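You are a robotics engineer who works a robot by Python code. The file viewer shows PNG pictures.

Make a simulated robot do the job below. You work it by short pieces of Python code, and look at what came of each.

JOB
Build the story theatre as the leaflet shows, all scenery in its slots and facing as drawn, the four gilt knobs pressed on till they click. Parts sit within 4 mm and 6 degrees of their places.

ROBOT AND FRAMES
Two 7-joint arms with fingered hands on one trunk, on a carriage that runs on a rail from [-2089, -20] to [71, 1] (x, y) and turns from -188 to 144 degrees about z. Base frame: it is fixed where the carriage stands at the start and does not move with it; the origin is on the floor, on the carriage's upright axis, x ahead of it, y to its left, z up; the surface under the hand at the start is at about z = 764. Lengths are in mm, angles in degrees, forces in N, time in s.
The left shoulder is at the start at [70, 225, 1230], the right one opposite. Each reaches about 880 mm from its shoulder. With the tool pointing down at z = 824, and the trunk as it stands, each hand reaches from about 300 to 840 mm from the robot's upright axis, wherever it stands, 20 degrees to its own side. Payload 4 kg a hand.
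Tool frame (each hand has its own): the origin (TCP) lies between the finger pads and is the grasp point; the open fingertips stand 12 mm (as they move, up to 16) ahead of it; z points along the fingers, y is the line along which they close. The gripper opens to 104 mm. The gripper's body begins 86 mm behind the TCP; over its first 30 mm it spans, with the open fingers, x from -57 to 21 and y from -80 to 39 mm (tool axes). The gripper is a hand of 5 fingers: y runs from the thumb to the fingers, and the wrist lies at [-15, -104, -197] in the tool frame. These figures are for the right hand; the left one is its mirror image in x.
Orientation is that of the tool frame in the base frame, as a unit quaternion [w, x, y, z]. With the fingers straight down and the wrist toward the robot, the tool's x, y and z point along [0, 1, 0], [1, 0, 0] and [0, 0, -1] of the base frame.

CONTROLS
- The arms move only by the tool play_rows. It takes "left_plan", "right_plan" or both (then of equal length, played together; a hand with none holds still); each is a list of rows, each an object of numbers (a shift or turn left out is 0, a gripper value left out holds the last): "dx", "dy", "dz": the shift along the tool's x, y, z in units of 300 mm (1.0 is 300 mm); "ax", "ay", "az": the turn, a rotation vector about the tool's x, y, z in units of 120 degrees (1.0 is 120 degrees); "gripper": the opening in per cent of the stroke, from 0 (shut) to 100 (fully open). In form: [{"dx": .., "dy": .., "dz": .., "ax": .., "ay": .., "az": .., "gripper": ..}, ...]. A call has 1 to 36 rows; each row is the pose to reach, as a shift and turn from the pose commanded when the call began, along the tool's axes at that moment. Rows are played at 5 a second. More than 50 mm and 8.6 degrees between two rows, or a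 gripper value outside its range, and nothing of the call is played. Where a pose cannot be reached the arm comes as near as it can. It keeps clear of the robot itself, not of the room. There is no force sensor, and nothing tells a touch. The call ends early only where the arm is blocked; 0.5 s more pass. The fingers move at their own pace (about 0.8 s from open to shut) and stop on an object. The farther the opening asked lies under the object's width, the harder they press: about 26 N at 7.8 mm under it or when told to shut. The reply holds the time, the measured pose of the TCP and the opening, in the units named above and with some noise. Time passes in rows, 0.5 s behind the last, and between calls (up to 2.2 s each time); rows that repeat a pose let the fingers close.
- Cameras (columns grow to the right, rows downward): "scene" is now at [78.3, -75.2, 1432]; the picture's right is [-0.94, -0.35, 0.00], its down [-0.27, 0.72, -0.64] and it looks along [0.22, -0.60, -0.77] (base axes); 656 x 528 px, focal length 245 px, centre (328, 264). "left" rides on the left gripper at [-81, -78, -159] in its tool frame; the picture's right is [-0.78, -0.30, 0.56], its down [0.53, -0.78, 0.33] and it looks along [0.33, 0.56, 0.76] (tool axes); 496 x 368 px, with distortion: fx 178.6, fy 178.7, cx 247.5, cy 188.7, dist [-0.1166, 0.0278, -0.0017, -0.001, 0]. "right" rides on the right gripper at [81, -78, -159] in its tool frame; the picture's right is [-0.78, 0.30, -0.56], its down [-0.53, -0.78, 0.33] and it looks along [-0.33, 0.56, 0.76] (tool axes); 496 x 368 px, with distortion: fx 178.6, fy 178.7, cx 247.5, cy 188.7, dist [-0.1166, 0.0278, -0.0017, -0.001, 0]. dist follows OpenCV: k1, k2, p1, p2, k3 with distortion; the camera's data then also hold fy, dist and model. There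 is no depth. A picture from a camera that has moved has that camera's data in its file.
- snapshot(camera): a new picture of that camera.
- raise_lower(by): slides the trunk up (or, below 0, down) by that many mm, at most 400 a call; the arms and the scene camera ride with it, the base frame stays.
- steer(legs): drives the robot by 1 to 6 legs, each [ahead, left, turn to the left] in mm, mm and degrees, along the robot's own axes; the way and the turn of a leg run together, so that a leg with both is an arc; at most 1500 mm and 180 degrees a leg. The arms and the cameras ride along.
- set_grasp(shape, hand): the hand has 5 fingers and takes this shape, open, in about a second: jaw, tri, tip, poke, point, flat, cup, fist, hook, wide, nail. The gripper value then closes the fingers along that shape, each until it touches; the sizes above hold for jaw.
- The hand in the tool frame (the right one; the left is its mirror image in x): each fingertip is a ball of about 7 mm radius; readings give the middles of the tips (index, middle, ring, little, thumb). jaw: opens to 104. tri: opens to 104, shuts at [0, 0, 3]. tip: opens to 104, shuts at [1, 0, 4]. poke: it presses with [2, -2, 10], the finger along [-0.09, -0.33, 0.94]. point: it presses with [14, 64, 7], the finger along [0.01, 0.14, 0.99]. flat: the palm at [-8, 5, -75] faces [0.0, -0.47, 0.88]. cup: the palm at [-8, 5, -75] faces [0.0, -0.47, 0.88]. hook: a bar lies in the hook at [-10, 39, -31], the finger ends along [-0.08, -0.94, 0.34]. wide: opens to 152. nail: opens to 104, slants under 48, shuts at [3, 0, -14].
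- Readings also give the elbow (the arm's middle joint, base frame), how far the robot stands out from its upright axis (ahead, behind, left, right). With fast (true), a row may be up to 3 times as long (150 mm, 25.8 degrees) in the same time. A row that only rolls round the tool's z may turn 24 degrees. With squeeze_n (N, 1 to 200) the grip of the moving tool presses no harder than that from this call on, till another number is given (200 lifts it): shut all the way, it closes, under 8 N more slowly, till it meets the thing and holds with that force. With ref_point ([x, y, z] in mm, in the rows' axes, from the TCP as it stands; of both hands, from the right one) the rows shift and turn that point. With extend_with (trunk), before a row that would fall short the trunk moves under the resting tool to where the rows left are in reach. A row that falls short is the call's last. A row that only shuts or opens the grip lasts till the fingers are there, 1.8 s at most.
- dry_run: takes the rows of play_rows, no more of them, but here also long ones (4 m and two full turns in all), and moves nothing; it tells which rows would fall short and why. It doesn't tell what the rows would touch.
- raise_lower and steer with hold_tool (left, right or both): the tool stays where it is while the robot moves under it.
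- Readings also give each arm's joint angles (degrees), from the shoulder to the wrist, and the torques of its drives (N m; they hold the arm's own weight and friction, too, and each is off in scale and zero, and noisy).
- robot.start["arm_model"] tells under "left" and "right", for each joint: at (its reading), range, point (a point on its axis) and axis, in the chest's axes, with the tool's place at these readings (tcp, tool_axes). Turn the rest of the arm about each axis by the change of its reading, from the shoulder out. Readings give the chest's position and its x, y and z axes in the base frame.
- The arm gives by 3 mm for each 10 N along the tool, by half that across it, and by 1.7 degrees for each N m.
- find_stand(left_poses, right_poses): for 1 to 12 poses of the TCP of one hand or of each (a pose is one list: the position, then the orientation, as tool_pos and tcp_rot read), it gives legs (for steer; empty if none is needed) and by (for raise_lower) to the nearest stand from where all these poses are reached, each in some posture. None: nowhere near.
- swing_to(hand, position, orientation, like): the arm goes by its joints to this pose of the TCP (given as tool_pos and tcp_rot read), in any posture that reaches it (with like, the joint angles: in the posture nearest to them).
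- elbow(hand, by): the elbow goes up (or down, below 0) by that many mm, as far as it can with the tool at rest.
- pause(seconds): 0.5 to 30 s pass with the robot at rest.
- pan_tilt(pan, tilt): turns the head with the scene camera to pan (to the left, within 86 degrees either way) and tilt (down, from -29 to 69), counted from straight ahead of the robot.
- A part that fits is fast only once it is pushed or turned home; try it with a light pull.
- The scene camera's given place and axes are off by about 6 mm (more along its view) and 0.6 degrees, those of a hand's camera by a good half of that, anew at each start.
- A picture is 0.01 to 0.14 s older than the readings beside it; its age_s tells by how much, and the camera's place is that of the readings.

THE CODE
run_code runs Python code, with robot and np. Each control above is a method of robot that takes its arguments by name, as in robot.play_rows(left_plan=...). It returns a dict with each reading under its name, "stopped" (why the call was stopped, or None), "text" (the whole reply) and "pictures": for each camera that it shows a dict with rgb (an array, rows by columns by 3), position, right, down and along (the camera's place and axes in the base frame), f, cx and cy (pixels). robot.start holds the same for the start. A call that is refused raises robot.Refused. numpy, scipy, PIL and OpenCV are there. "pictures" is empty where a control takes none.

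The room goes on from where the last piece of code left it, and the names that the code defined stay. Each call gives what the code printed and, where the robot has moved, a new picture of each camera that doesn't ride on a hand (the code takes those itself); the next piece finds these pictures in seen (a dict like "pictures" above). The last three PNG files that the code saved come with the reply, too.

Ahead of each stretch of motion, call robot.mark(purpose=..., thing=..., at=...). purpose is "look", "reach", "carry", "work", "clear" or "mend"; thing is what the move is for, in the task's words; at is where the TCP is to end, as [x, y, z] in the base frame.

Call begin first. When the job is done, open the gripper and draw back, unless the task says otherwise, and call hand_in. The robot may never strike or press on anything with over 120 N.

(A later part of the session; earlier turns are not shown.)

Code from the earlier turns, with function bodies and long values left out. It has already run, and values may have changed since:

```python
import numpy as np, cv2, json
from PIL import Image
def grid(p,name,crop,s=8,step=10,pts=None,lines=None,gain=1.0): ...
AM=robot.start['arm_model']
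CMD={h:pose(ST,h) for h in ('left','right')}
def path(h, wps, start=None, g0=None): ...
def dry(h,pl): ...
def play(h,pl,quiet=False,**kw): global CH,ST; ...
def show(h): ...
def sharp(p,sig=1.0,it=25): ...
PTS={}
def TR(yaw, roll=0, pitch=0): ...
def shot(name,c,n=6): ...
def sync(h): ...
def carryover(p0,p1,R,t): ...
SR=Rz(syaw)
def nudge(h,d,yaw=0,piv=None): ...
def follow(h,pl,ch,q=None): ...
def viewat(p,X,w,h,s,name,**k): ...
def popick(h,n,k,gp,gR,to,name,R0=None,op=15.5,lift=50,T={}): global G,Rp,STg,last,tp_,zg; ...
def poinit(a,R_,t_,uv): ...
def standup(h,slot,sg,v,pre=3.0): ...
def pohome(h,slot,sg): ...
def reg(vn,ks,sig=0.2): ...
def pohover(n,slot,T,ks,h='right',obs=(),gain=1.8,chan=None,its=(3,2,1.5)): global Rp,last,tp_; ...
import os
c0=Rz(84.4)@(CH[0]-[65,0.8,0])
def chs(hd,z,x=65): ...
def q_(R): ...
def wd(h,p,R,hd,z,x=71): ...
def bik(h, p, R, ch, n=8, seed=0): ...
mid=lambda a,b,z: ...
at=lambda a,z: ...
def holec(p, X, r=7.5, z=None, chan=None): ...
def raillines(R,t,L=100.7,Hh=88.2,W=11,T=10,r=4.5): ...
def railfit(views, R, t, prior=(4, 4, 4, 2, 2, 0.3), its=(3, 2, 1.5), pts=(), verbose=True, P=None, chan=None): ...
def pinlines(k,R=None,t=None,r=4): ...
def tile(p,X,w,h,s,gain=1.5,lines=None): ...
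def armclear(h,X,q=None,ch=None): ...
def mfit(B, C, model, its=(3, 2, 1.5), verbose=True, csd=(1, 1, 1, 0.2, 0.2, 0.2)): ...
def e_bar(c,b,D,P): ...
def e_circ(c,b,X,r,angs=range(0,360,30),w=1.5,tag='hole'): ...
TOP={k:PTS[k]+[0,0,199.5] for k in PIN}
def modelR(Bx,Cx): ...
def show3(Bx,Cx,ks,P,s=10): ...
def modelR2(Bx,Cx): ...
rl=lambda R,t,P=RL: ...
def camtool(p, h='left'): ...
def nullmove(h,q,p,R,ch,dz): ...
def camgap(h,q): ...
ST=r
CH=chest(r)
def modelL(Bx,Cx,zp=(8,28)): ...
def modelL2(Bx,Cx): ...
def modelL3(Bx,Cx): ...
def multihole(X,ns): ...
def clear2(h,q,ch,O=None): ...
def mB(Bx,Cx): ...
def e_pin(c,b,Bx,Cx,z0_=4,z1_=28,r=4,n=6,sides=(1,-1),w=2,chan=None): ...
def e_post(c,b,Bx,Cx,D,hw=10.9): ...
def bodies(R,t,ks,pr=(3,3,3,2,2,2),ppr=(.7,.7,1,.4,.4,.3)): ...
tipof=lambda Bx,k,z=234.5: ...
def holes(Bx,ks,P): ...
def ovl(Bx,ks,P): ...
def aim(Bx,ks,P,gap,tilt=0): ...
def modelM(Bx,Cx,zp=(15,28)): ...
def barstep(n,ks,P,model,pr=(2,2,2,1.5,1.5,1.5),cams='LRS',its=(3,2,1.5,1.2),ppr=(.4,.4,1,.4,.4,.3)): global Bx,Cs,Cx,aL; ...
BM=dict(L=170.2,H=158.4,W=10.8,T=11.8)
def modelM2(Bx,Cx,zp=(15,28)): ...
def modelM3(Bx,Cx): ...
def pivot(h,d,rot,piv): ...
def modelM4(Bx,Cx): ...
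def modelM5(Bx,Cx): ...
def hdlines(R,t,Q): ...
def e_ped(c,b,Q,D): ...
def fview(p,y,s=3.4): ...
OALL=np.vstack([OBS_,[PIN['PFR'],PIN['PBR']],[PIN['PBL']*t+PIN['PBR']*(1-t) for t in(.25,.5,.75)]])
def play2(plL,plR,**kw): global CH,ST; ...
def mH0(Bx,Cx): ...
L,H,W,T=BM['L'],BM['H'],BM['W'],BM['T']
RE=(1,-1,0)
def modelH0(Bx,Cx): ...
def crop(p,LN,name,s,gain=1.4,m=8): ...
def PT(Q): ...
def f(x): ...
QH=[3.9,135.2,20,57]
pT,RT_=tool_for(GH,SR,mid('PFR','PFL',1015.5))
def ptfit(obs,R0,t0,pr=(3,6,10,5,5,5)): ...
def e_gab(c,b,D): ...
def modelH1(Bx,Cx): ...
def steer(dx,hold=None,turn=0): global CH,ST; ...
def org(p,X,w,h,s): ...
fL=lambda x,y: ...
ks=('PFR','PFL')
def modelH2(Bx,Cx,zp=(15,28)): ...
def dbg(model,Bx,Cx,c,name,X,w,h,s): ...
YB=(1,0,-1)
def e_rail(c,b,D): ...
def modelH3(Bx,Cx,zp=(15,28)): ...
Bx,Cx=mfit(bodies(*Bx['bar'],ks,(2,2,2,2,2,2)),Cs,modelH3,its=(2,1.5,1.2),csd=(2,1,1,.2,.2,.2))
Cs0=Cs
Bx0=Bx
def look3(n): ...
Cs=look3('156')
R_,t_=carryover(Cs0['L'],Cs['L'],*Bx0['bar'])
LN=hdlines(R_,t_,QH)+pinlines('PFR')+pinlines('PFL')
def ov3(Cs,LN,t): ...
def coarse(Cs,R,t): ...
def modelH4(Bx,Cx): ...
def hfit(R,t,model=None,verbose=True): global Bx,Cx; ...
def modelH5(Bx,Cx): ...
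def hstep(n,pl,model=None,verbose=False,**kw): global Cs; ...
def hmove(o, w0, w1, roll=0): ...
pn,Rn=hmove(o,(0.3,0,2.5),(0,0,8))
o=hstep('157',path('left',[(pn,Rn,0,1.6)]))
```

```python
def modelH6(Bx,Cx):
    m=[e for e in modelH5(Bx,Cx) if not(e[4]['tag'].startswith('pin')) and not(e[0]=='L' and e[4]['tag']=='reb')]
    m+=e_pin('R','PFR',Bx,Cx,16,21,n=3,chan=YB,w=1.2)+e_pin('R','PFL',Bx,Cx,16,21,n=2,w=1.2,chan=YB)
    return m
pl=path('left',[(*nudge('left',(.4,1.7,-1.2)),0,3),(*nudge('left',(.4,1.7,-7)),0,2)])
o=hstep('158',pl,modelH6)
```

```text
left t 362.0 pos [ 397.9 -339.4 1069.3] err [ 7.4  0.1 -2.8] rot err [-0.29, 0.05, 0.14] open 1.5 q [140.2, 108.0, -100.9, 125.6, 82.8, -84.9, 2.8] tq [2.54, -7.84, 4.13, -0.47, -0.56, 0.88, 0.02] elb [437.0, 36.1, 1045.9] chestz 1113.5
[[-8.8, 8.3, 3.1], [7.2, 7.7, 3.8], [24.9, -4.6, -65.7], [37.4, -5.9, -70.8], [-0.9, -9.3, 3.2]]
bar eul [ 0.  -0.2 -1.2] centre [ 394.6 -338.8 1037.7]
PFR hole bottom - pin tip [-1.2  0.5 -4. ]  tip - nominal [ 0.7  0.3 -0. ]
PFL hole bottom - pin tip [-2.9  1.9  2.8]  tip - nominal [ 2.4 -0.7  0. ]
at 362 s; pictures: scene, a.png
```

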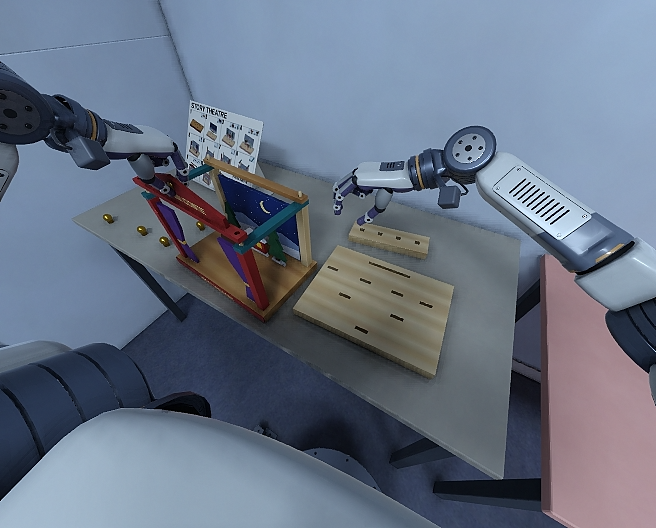

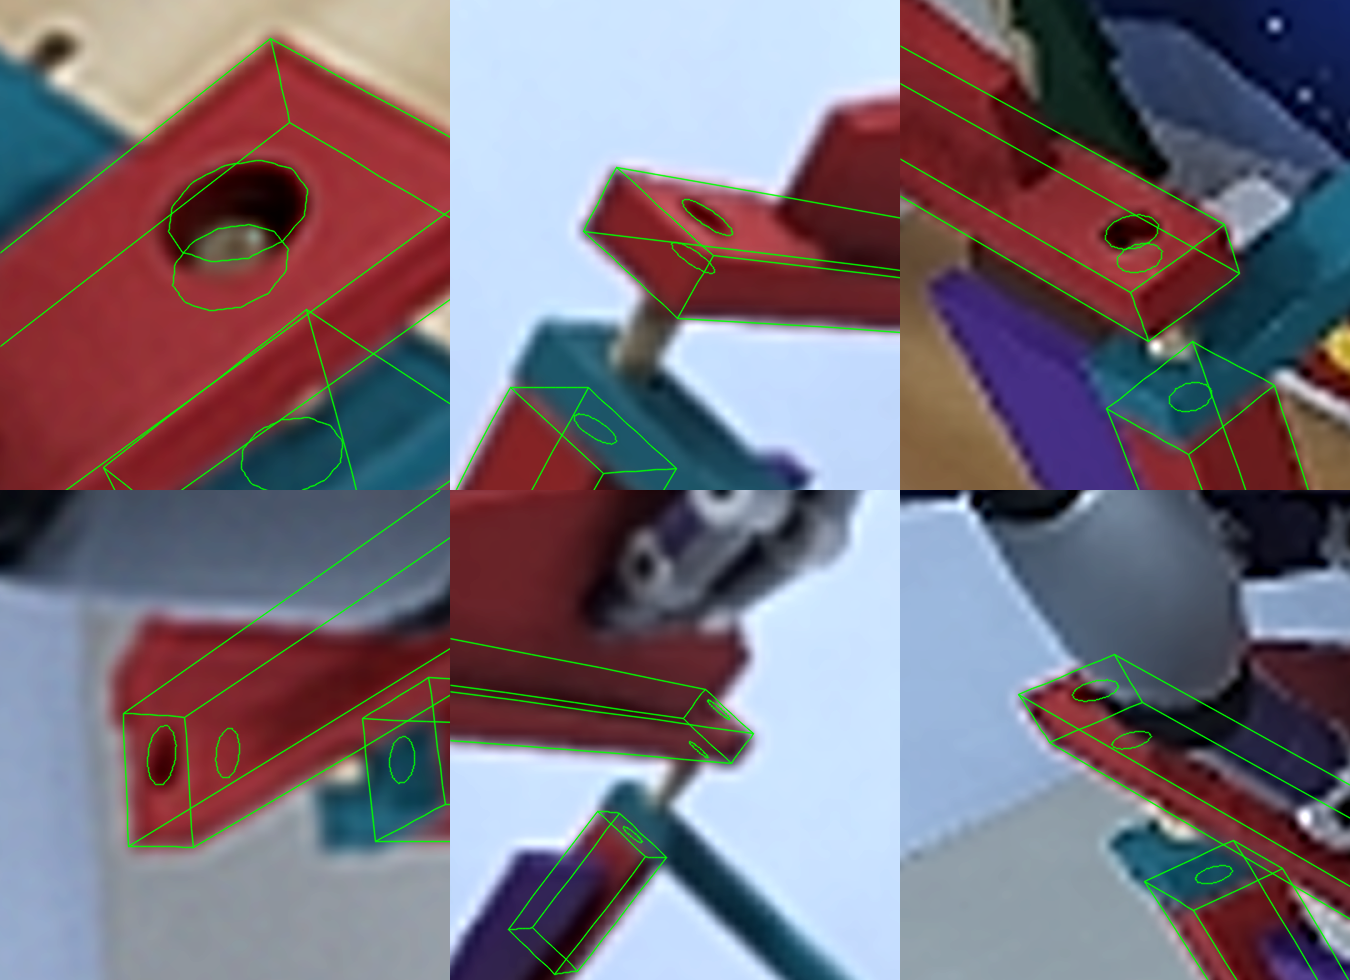

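```python
R,t=Bx['bar'];pv=t+R@[0,0,-T]
pl=path('left',[(*pivot('left',(1.8,-1.0,-.5),(0,0.15,-.2),pv),0,3),(*pivot('left',(1.8,-1.0,-4.4),(0,1.15,-.2),pv),0,1.5)])
o=hstep('159',pl,modelH6)
```

```text
left t 364.0 pos [ 403.  -339.6 1065.8] err [ 9.9  1.  -1.8] rot err [-0.31, -0.21, 0.04] open 1.5 q [139.8, 108.5, -101.0, 124.5, 83.5, -84.1, 1.7] tq [3.33, -8.22, 4.48, -0.47, -0.31, 0.73, 0.01] elb [436.0, 39.5, 1045.1] chestz 1113.5
[[-8.8, 8.3, 3.1], [7.2, 7.7, 3.8], [24.9, -4.6, -65.7], [37.4, -5.9, -70.8], [-0.9, -9.3, 3.2]]
bar eul [-0.2 -0.3  0.1] centre [ 398.  -339.4 1034. ]
PFR hole bottom - pin tip [-0.1  0.8 -4.2]  tip - nominal [ 2.7  0.2 -0. ]
PFL hole bottom - pin tip [-1.1  1.  -4.6]  tip - nominal [ 3.8 -0.9  0. ]
at 364 s; pictures: scene, a.png
```

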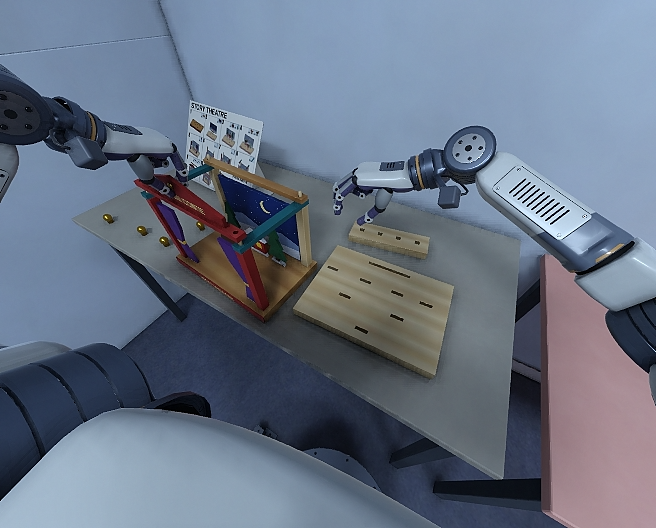

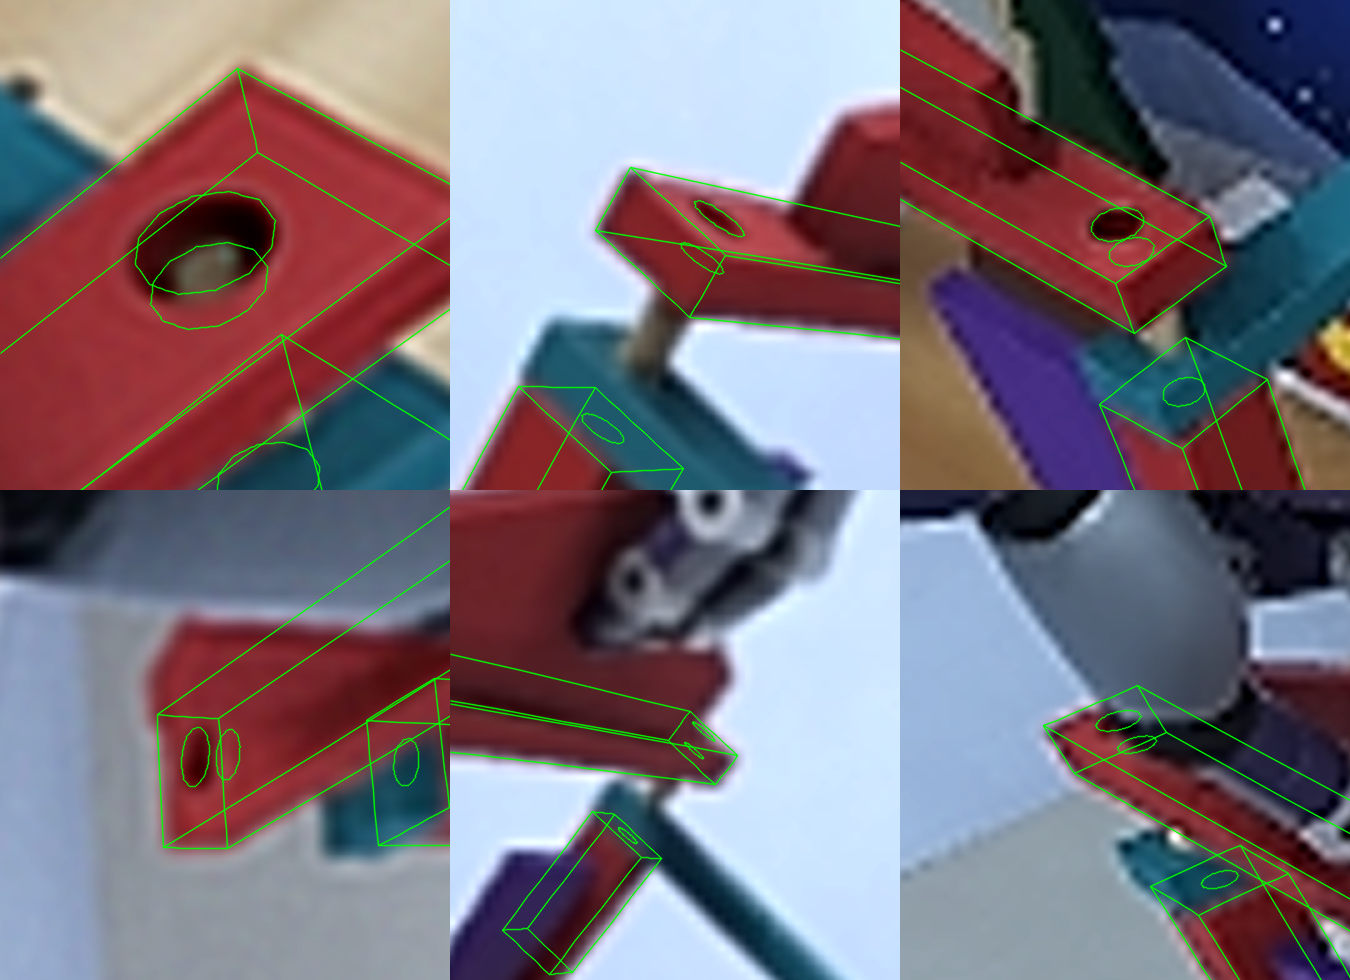

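```python
def modelH7(Bx,Cx):
    m=[e for e in modelH5(Bx,Cx) if not(e[4]['tag'].startswith('pin')) and e[4]['tag'] not in('reb','rb-','hole') and not(e[0]=='L' and e[4]['tag']=='near')]
    m+=e_post('L','PFR',Bx,Cx,dict(near=(.35,.8,6)))+e_pin('R','PFR',Bx,Cx,29,32,n=2,chan=YB,w=1.2)
    return m
pl=path('left',[(*nudge('left',(-1.8,-.5,-8)),0,3),(*nudge('left',(-2.2,-.5,-18.3)),0,2.6)])
o=hstep('160',pl,modelH7)
```

```text
left t 365.6 pos [ 398.3 -340.5 1048.6] err [ 7.5  0.5 -0.7] rot err [-0.43, -0.2, 0.03] open 1.5 q [140.3, 110.6, -103.9, 126.3, 81.6, -82.5, 1.8] tq [1.94, -7.56, 3.7, 0.2, -0.41, 0.5, -0.03] elb [426.3, 47.9, 1031.8] chestz 1113.7
[[-8.8, 8.3, 3.1], [7.2, 7.7, 3.8], [24.9, -4.6, -65.7], [37.4, -5.9, -70.8], [-0.9, -9.3, 3.2]]
bar eul [-0.1  0.1 -0.1] centre [ 395.  -339.3 1017.8]
PFR hole bottom - pin tip [ -1.8   0.5 -20.7]  tip - nominal [ 1.4  0.2 -0. ]
PFL hole bottom - pin tip [ -3.1   1.4 -20.3]  tip - nominal [ 2.8 -1.  -0. ]
at 366 s; pictures: scene, a.png
```

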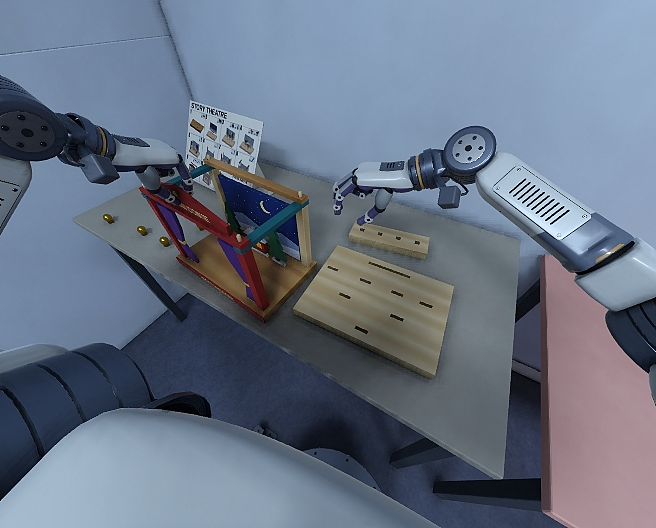

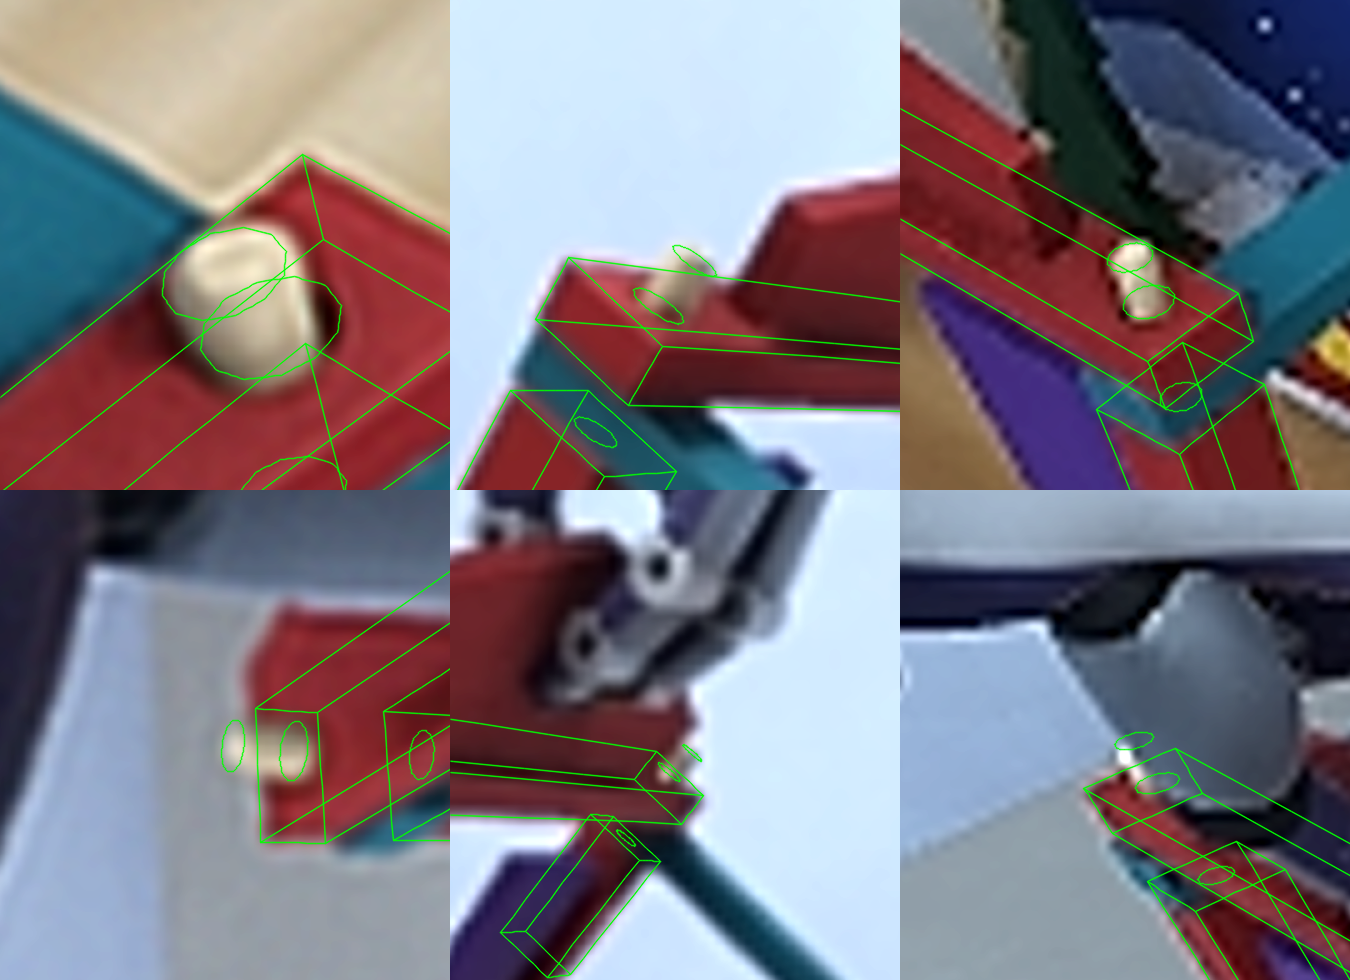

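```python
ims=[np.hstack([tile(Cs[c],TOP[k]+[0,0,20],46,50,10,1.4) for c in Cs]) for k in ks];Image.fromarray(np.vstack(ims)).save('a.png');os.remove('t.png')
print(OALL.shape,OALL.min(0),OALL.max(0),c0)
def seg(A,B,n=25): return np.linspace(np.array(A,float),np.array(B,float),n)
OTH=np.vstack([OALL,seg(at('PFR',1015),mid('PFR','PFL',1072)),seg(at('PFL',1015),mid('PFR','PFL',1072)),seg(at('PBR',1015),at('PBL',1015))]+[seg(at(k,1000),at(k,1048),6) for k in('PFR','PFL','PBR','PBL')])
rg=np.array(AM['left']['range'])
import time;t0_=time.time()
for x,z in((65,1114),(65,1200),(-20,1114),(-117,1114)):
    ch=chs(-84.4,z,x);print('x',x,'z',z)
    for k,zz,ys in(('PFR',1036,(-130,-110,-55,-30,-4)),('PBR',1036,(-94,-60,-30,0)),('PFL',1036,(-25,0,25,50)),('PBL',1036,(-30,0,30)),('K4',786,(-60,-30,0,30)),('K3',786,(-60,-30,0,30)),('K2',786,(-30,0,30,60)),('K1',786,(20,50,70))):
        o=[]
        for y in ys:
            m,q=bik('left',at(k,zz),TR(y,0,1.5),ch,n=4);o.append((y,round(m),clear2('left',q,ch,OTH) if m>0 else None))
        print(' ',k,o)
print(time.time()-t0_)
```

```text
(16, 3) [ 225.1 -538.8  892.1] [ 565.1 -329.1 1026.6] [  -0.     0.7 1441. ]
x 65 z 1114
  PFR [(-130, 28, 150), (-110, 22, 150), (-55, 4, 74), (-30, -21, None), (-4, -31, None)]
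  PBR [(-94, 28, 190), (-60, 28, 178), (-30, 28, 58), (0, 15, 76)]
  PFL [(-25, 15, 212), (0, 22, 213), (25, 15, 212), (50, 4, 15)]
  PBL [(-30, 28, 197), (0, 34, 133), (30, 28, 142)]
  K4 [(-60, 28, 139), (-30, 28, 136), (0, 56, 97), (30, 28, 44)]
  K3 [(-60, 45, 206), (-30, 52, 196), (0, 46, 159), (30, 29, 31)]
  K2 [(-30, 45, 263), (0, 45, 251), (30, 28, 205), (60, 28, 29)]
  K1 [(20, -16, None), (50, 35, 103), (70, 28, 84)]
x 65 z 1200
  PFR [(-130, 24, 167), (-110, 18, 162), (-55, -14, None), (-30, -41, None), (-4, -53, None)]
  PBR [(-94, 28, 207), (-60, 28, 192), (-30, 26, 71), (0, 16, 73)]
  PFL [(-25, 15, 212), (0, 18, 213), (25, 11, 211), (50, 5, 1)]
  PBL [(-30, 28, 208), (0, 44, 158), (30, 28, 140)]
  K4 [(-60, 28, 131), (-30, 28, 134), (0, 64, 96), (30, 15, 36)]
  K3 [(-60, 40, 201), (-30, 55, 195), (0, 31, 158), (30, 20, 40)]
  K2 [(-30, 30, 245), (0, 58, 253), (30, 39, 47), (60, 29, 20)]
  K1 [(20, -38, None), (50, 5, 184), (70, 15, 220)]
x -20 z 1114
  PFR [(-130, 21, 139), (-110, 26, 168), (-55, 3, 180), (-30, -8, None), (-4, -29, None)]
  PBR [(-94, 28, 170), (-60, 15, 177), (-30, 31, 92), (0, 15, 53)]
  PFL [(-25, 28, 213), (0, 32, 213), (25, 15, 114), (50, 15, 49)]
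  PBL [(-30, 28, 172), (0, 44, 149), (30, 28, 129)]
  K4 [(-60, -11, None), (-30, 28, 102), (0, 50, 84), (30, 28, 36)]
  K3 [(-60, 28, 159), (-30, 53, 186), (0, 38, 158), (30, 28, 111)]
  K2 [(-30, -35, None), (0, 31, 219), (30, 49, 200), (60, 28, 39)]
  K1 [(20, -79, None), (50, -61, None), (70, -72, None)]
x -117 z 1114
  PFR [(-130, 20, 186), (-110, 28, 167), (-55, 19, 179), (-30, 10, 204), (-4, -2, None)]
  PBR [(-94, 28, 156), (-60, 28, 151), (-30, 38, 140), (0, 28, 104)]
  PFL [(-25, 30, 213), (0, 40, 213), (25, 28, 213), (50, 24, 166)]
  PBL [(-30, 28, 168), (0, 45, 165), (30, 32, 119)]
  K4 [(-60, -76, None), (-30, -36, None), (0, 28, 50), (30, 53, 24)]
  K3 [(-60, -60, None), (-30, -22, None), (0, 40, 153), (30, 53, 111)]
  K2 [(-30, -99, None), (0, -67, None), (30, -19, None), (60, 23, 77)]
  K1 [(20, -99, None), (50, -99, None), (70, -99, None)]
9.61062741279602
at 366 s; pictures: a.png
```

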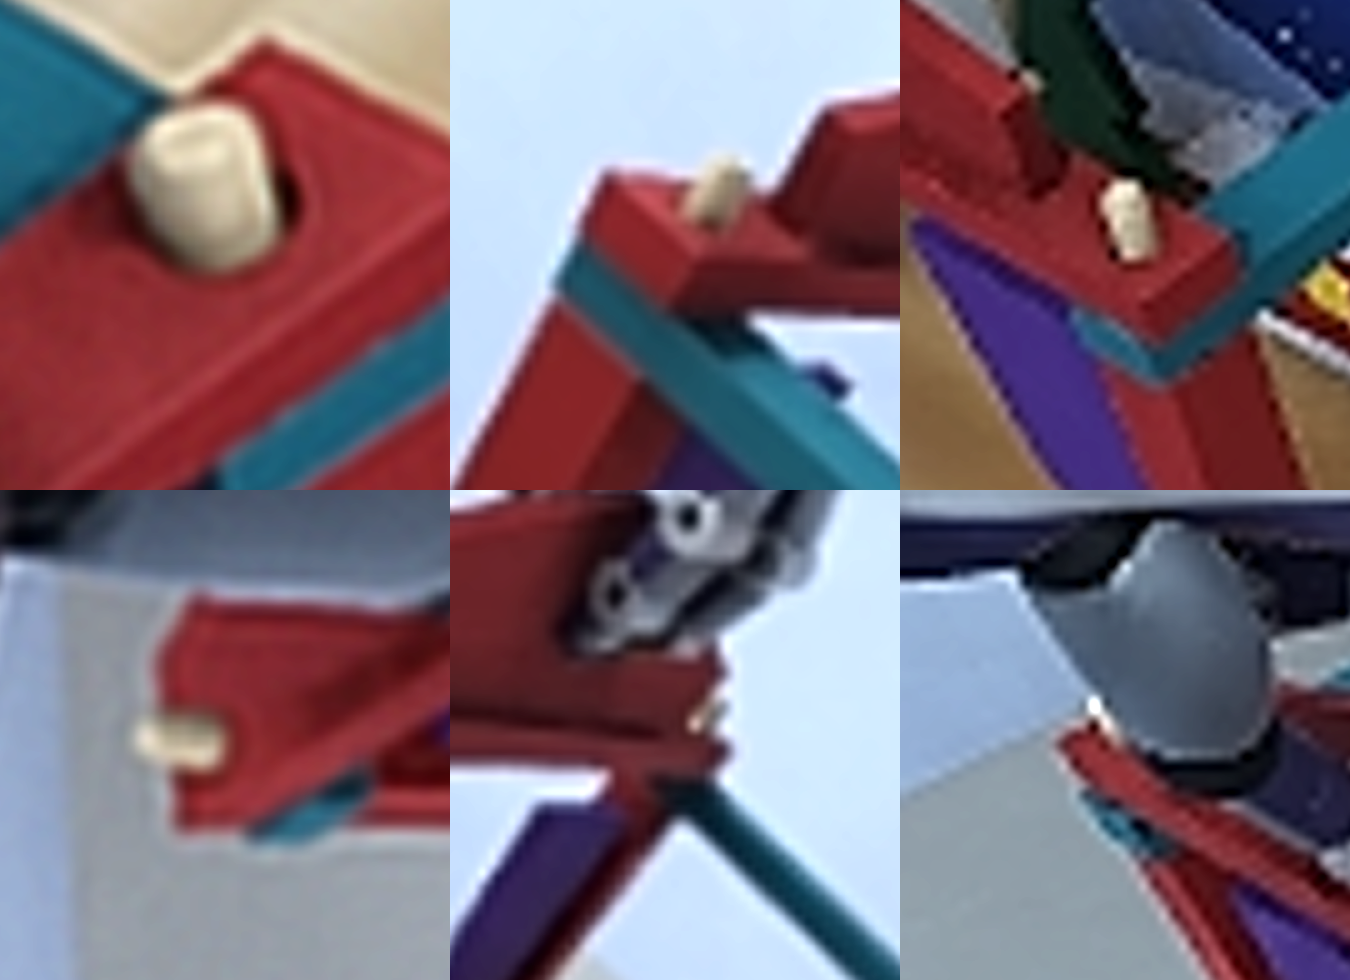

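```python
robot.mark(purpose='clear',thing='header',at=[430.,-338.,1115.])
p0,R0=CMD['left']
pl=path('left',[(p0,R0,28),(p0,R0,28),(p0+[0,0,10],R0,28),(p0+[5,0,42],R0,30,32),((425,-338,1115),TR(-12,6,4),38,30)])
print([(round(e,1),round(m)) for q,e,m in follow('left',pl,CH)])
play('left',pl)
Cs=look3('161')
ims=[np.hstack([tile(Cs[c],TOP[k]+[0,0,20],46,50,10,1.4,pinlines(k)) for c in Cs]) for k in ks];Image.fromarray(np.vstack(ims)).save('a.png');os.remove('t.png')
grid(Cs['L'],'b.png',(0,0,496,368),3,gain=1.3,step=0)
```

```text
[(0.1, 17), (0.1, 17), (0.2, 18), (0.0, 19), (0.0, 21), (0.0, 25), (0.0, 22)]
left t 368.5 pos [ 434.  -340.  1113.6] err [ 9.  -2.  -1.4] rot err [-0.44, -0.04, -0.31] open 38.6 q [140.8, 100.2, -97.2, 107.2, 96.1, -91.8, -9.8] tq [3.28, -8.81, 3.85, 0.36, -0.16, 0.72, 0.06] elb [448.8, 8.7, 1079.9] chestz 1113.7
at 369 s; pictures: scene, a.png, b.png
```

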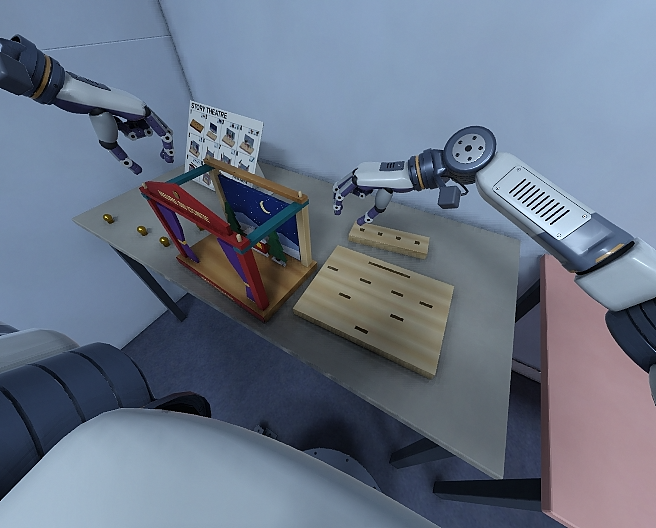

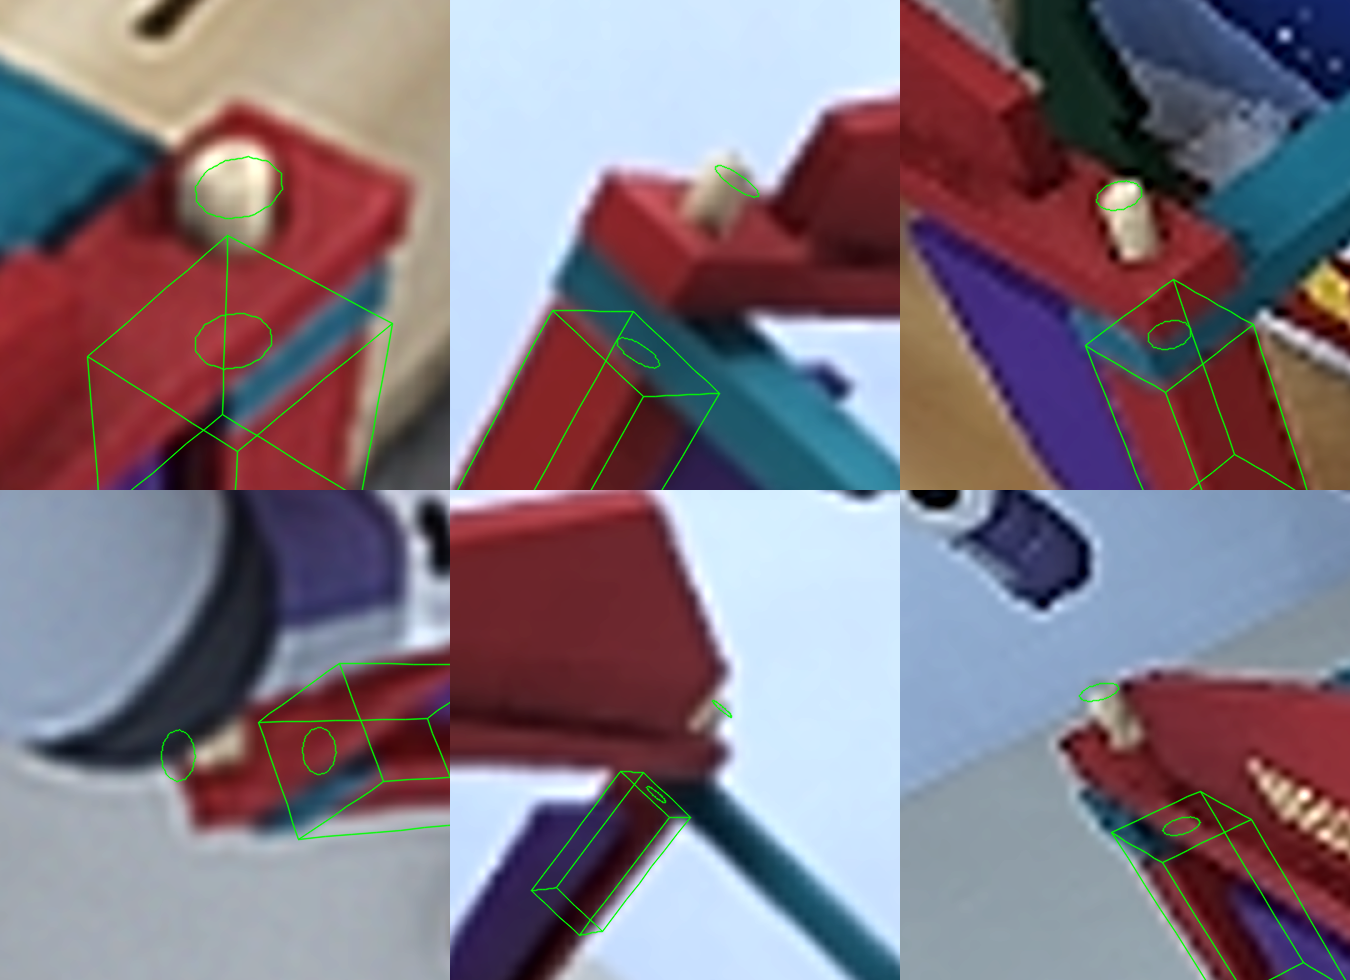

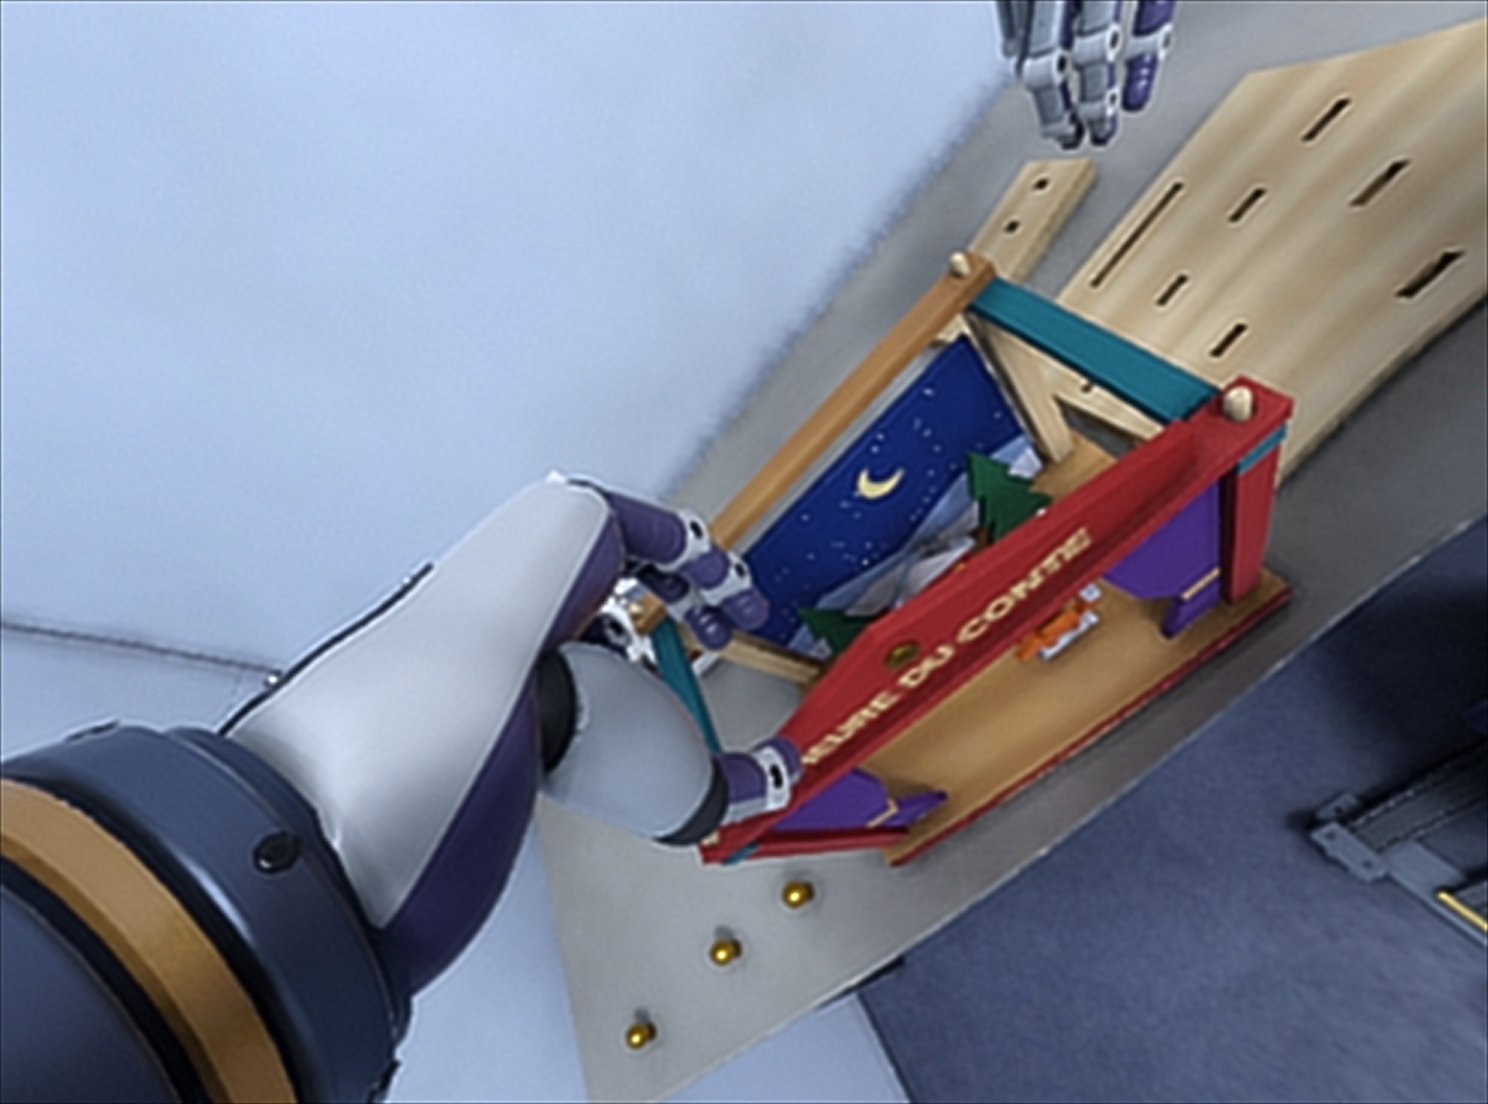

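```python
robot.mark(purpose='reach',thing='gilt knob',at=[681.,-360.,786.])
Cs161=Cs
r=steer(182,'right');show('left');show('right')
Cs=look3('162')
def goldblob(p,X,r=12.15,w=None):
    # fit the ball's outline (upper part, away from the neck)
    X=np.array(X,float);v=X-p['position'];d=np.linalg.norm(v);v/=d;a=np.array([0,0,1.])-v*v[2];a/=np.linalg.norm(a);b=np.cross(v,a);return a,b,v
print({k:PTS[k] for k in('K1','K2','K3','K4')})
def ballines(p,X,r=12.15):
    a,b,v=goldblob(p,X);th=np.linspace(0,2*np.pi,25);return [[X+r*(a*np.cos(t)+b*np.sin(t)) for t in th]]
ims=[]
for p in(Cs['L'],Cs['S'],Cs161['S']):
    ims.append(np.hstack([tile(p,at(k,783),30,30,11,1.4,ballines(p,at(k,785))) for k in('K1','K2','K3','K4')]))
Image.fromarray(np.vstack(ims)).save('a.png');os.remove('t.png')
grid(Cs['R'],'b.png',(0,0,496,368),3,gain=1.2,step=0)
```

```text
left moved [184.9   1.9   0.8] turn [-0.1 -0.1  0.1]
right moved [ 5.1 -1.  -0.9] turn [-0.   0.   0.1]
None [  69.5    1.1 1111.7] heading -84.24379965283535 -84.24379965283535
left t 373.0 pos [ 618.9 -338.1 1114.4] err [ 6.8 -1.   1.2] rot err [-0.43, -0.15, -0.19] open 38.6 q [140.9, 100.0, -97.0, 107.1, 96.1, -92.0, -9.7] tq [3.5, -9.18, 4.11, 0.17, -0.06, 0.66, 0.01] elb [634.3, 9.2, 1081.2] chestz 1111.7
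right t 373.0 pos [ 107.3 -508.7 1011.9] err [-3.  -2.2 -6.4] rot err [0.08, -0.11, 0.07] open 37.1 q [76.8, 37.1, -65.2, 92.4, 126.2, -64.4, -51.7] tq [16.16, 1.28, 8.63, 1.59, 0.72, 0.55, 0.06] elb [-307.4, -387.7, 1057.7] chestz 1111.7
{'K1': array([ 961. , -333.4,  783.7]), 'K2': array([ 794.3, -355.2,  785.2]), 'K3': array([ 680.7, -360.1,  785.7]), 'K4': array([ 647. , -474.5,  784.8])}
at 373 s; pictures: scene, a.png, b.png
```

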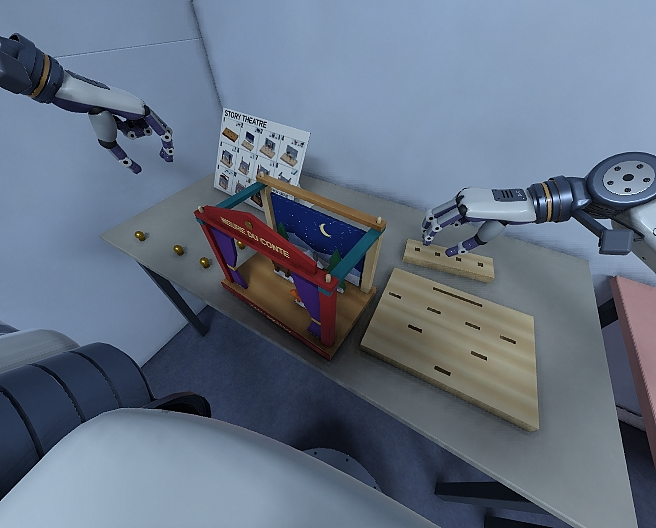

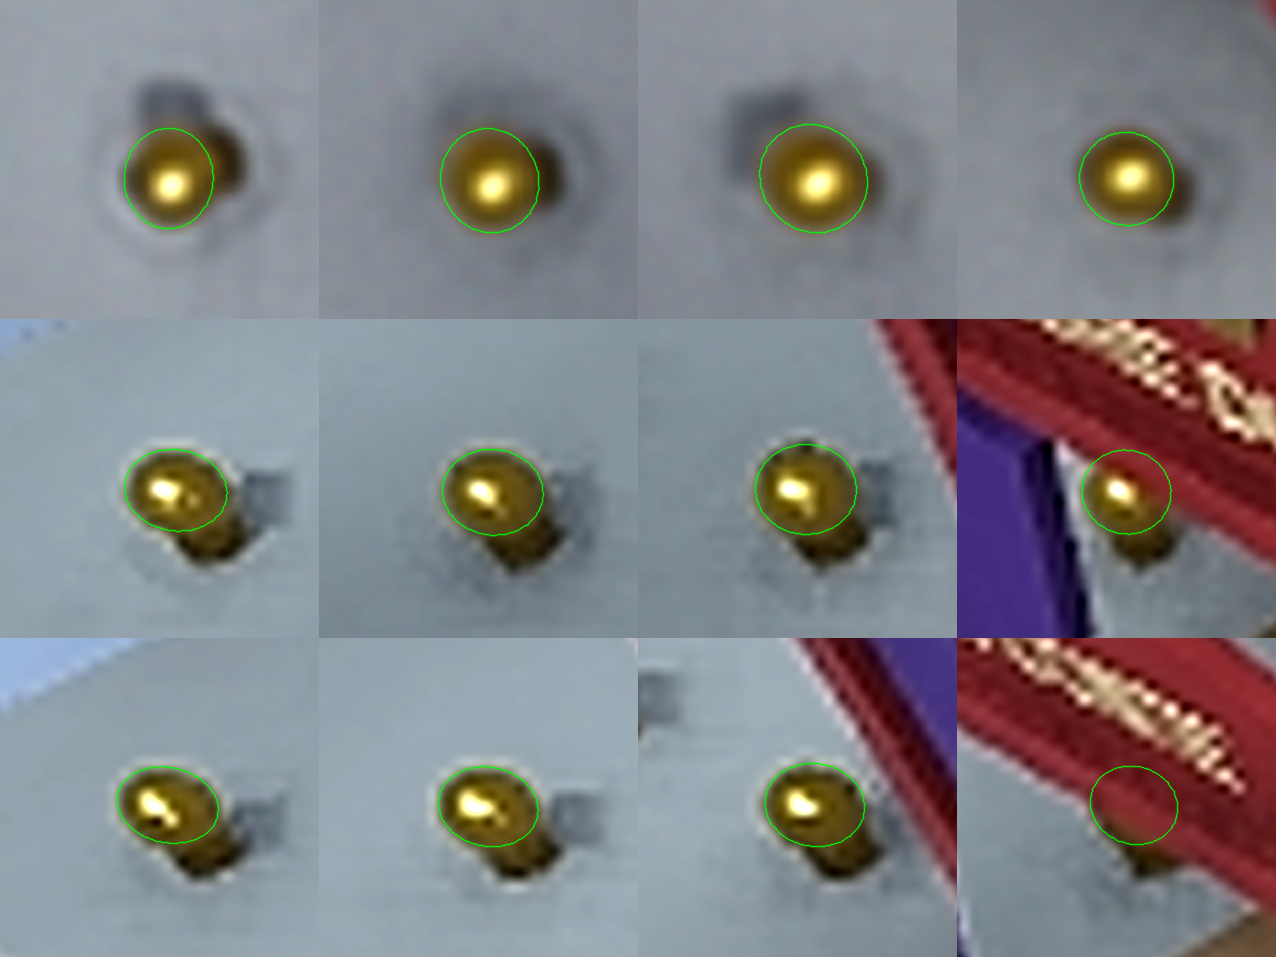

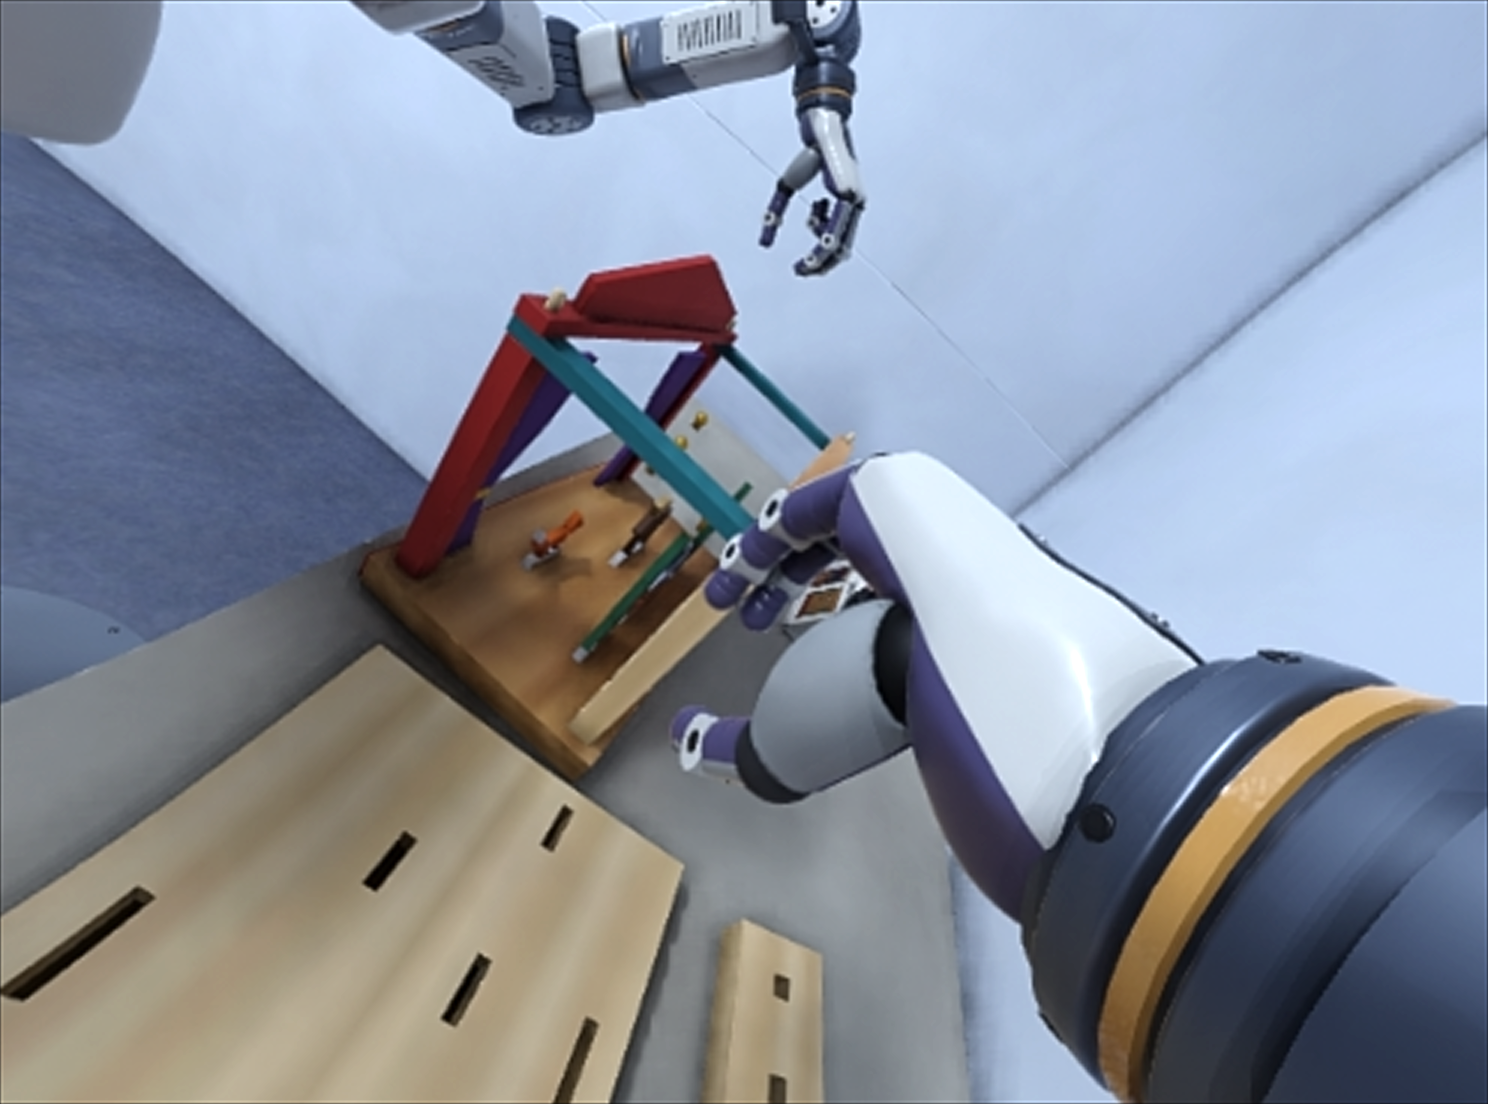

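```python
sync('left');sync('right')
def sim(pl,q=None,every=1):
    F=follow('left',pl,CH,q)
    for i,((p,R,g_),(q_,e,m)) in enumerate(zip(pl,F)):
        if i%every==0 or i==len(pl)-1: print(np.round(p),np.round(q_),'e',round(e,1),'m',round(m),'cam',camgap('left',q_),'clr',clear2('left',q_,CH,OTH))
    return F[-1][0]
RK=TR(-40,0,1.5)
pl=path('left',[((668,-350,1040),TR(-22,3,2.5),42),((681,-360,900),RK,42),(at('K3',832),RK,42,30)])
q1=sim(pl,every=2)
pl2=path('left',[(at('K3',789),RK,42),(at('K3',830),RK,0),((672,-360,1020),TR(-55,0,1.5)),((610,-375,1112),TR(-70,0,1.5)),((400,-375,1118),TR(-110,0,1.5)),((262,-338,1098),TR(-130,0,1.5)),(at('PFR',1056),TR(-130,0,1.5)),(at('PFR',1036),TR(-130,0,1.5))],start=pl[-1][:2])
q2=sim(pl2,q1,every=2)
print(dry('left',pl+pl2))
```

```text
[ 635. -342. 1090.] [ 139.  101. -100.  104.   98.  -90.  -17.] e 0.0 m 25 cam 101 clr 278
[ 668. -350. 1040.] [ 137.  102. -106.   95.  103.  -86.  -31.] e 0.0 m 29 cam 92 clr 264
[ 674. -355.  970.] [ 133.  102. -115.   90.  109.  -80.  -47.] e 0.0 m 32 cam 83 clr 236
[ 681. -360.  900.] [ 130.   99. -126.   83.  118.  -74.  -64.] e 0.0 m 21 cam 75 clr 223
[ 681. -360.  855.] [ 128.   98. -132.   82.  121.  -68.  -69.] e 0.0 m 15 cam 81 clr 209
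[ 681. -360.  832.] [ 127.   98. -136.   81.  124.  -64.  -72.] e 0.0 m 11 cam 84 clr 205
[ 681. -360.  810.] [ 126.   96. -140.   80.  127.  -60.  -75.] e 0.0 m 7 cam 87 clr 204
[ 681. -360.  830.] [ 127.   98. -137.   81.  124.  -64.  -72.] e 0.2 m 10 cam 84 clr 205
[ 677. -360.  906.] [ 131.   97. -127.   81.  121.  -78.  -69.] e 0.0 m 20 cam 68 clr 225
[ 674. -360.  982.] [ 135.   93. -121.   78.  122.  -90.  -68.] e 0.0 m 25 cam 52 clr 248
[ 651. -365. 1051.] [ 138.   86. -118.   75.  125.  -99.  -68.] e 0.0 m 16 cam 40 clr 263
[ 610. -375. 1112.] [ 140.   79. -116.   73.  132. -105.  -69.] e 0.0 m 10 cam 33 clr 271
[ 540. -375. 1114.] [ 138.   76. -115.   83.  138. -104.  -70.] e 0.0 m 11 cam 33 clr 249
[ 470. -375. 1116.] [ 136.   71. -114.   91.  144. -102.  -73.] e 0.0 m 13 cam 31 clr 234
[ 400. -375. 1118.] [ 134.   64. -113.   96.  149.  -99.  -77.] e 0.0 m 15 cam 31 clr 231
[ 331. -356. 1108.] [ 132.   59. -111.  104.  152.  -94.  -78.] e 0.0 m 12 cam 38 clr 228
[ 262. -338. 1098.] [ 130.   51. -108.  109.  155.  -88.  -79.] e 0.0 m 9 cam 47 clr 212
[ 237. -329. 1056.] [ 127.   49. -110.  115.  153.  -80.  -79.] e 0.0 m 11 cam 59 clr 181
[ 237. -329. 1036.] [ 125.   50. -111.  116.  151.  -78.  -80.] e 0.0 m 13 cam 62 clr 165
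every row is in reach
left fingertips at the last pose, as now bent (base frame): [[223.0, -307.0, 1033.0], [211.0, -319.0, 1033.0], [228.0, -354.0, 1091.0], [222.0, -363.0, 1098.0], [259.0, -347.0, 1032.0]]
at 373 s; pictures: scene
```

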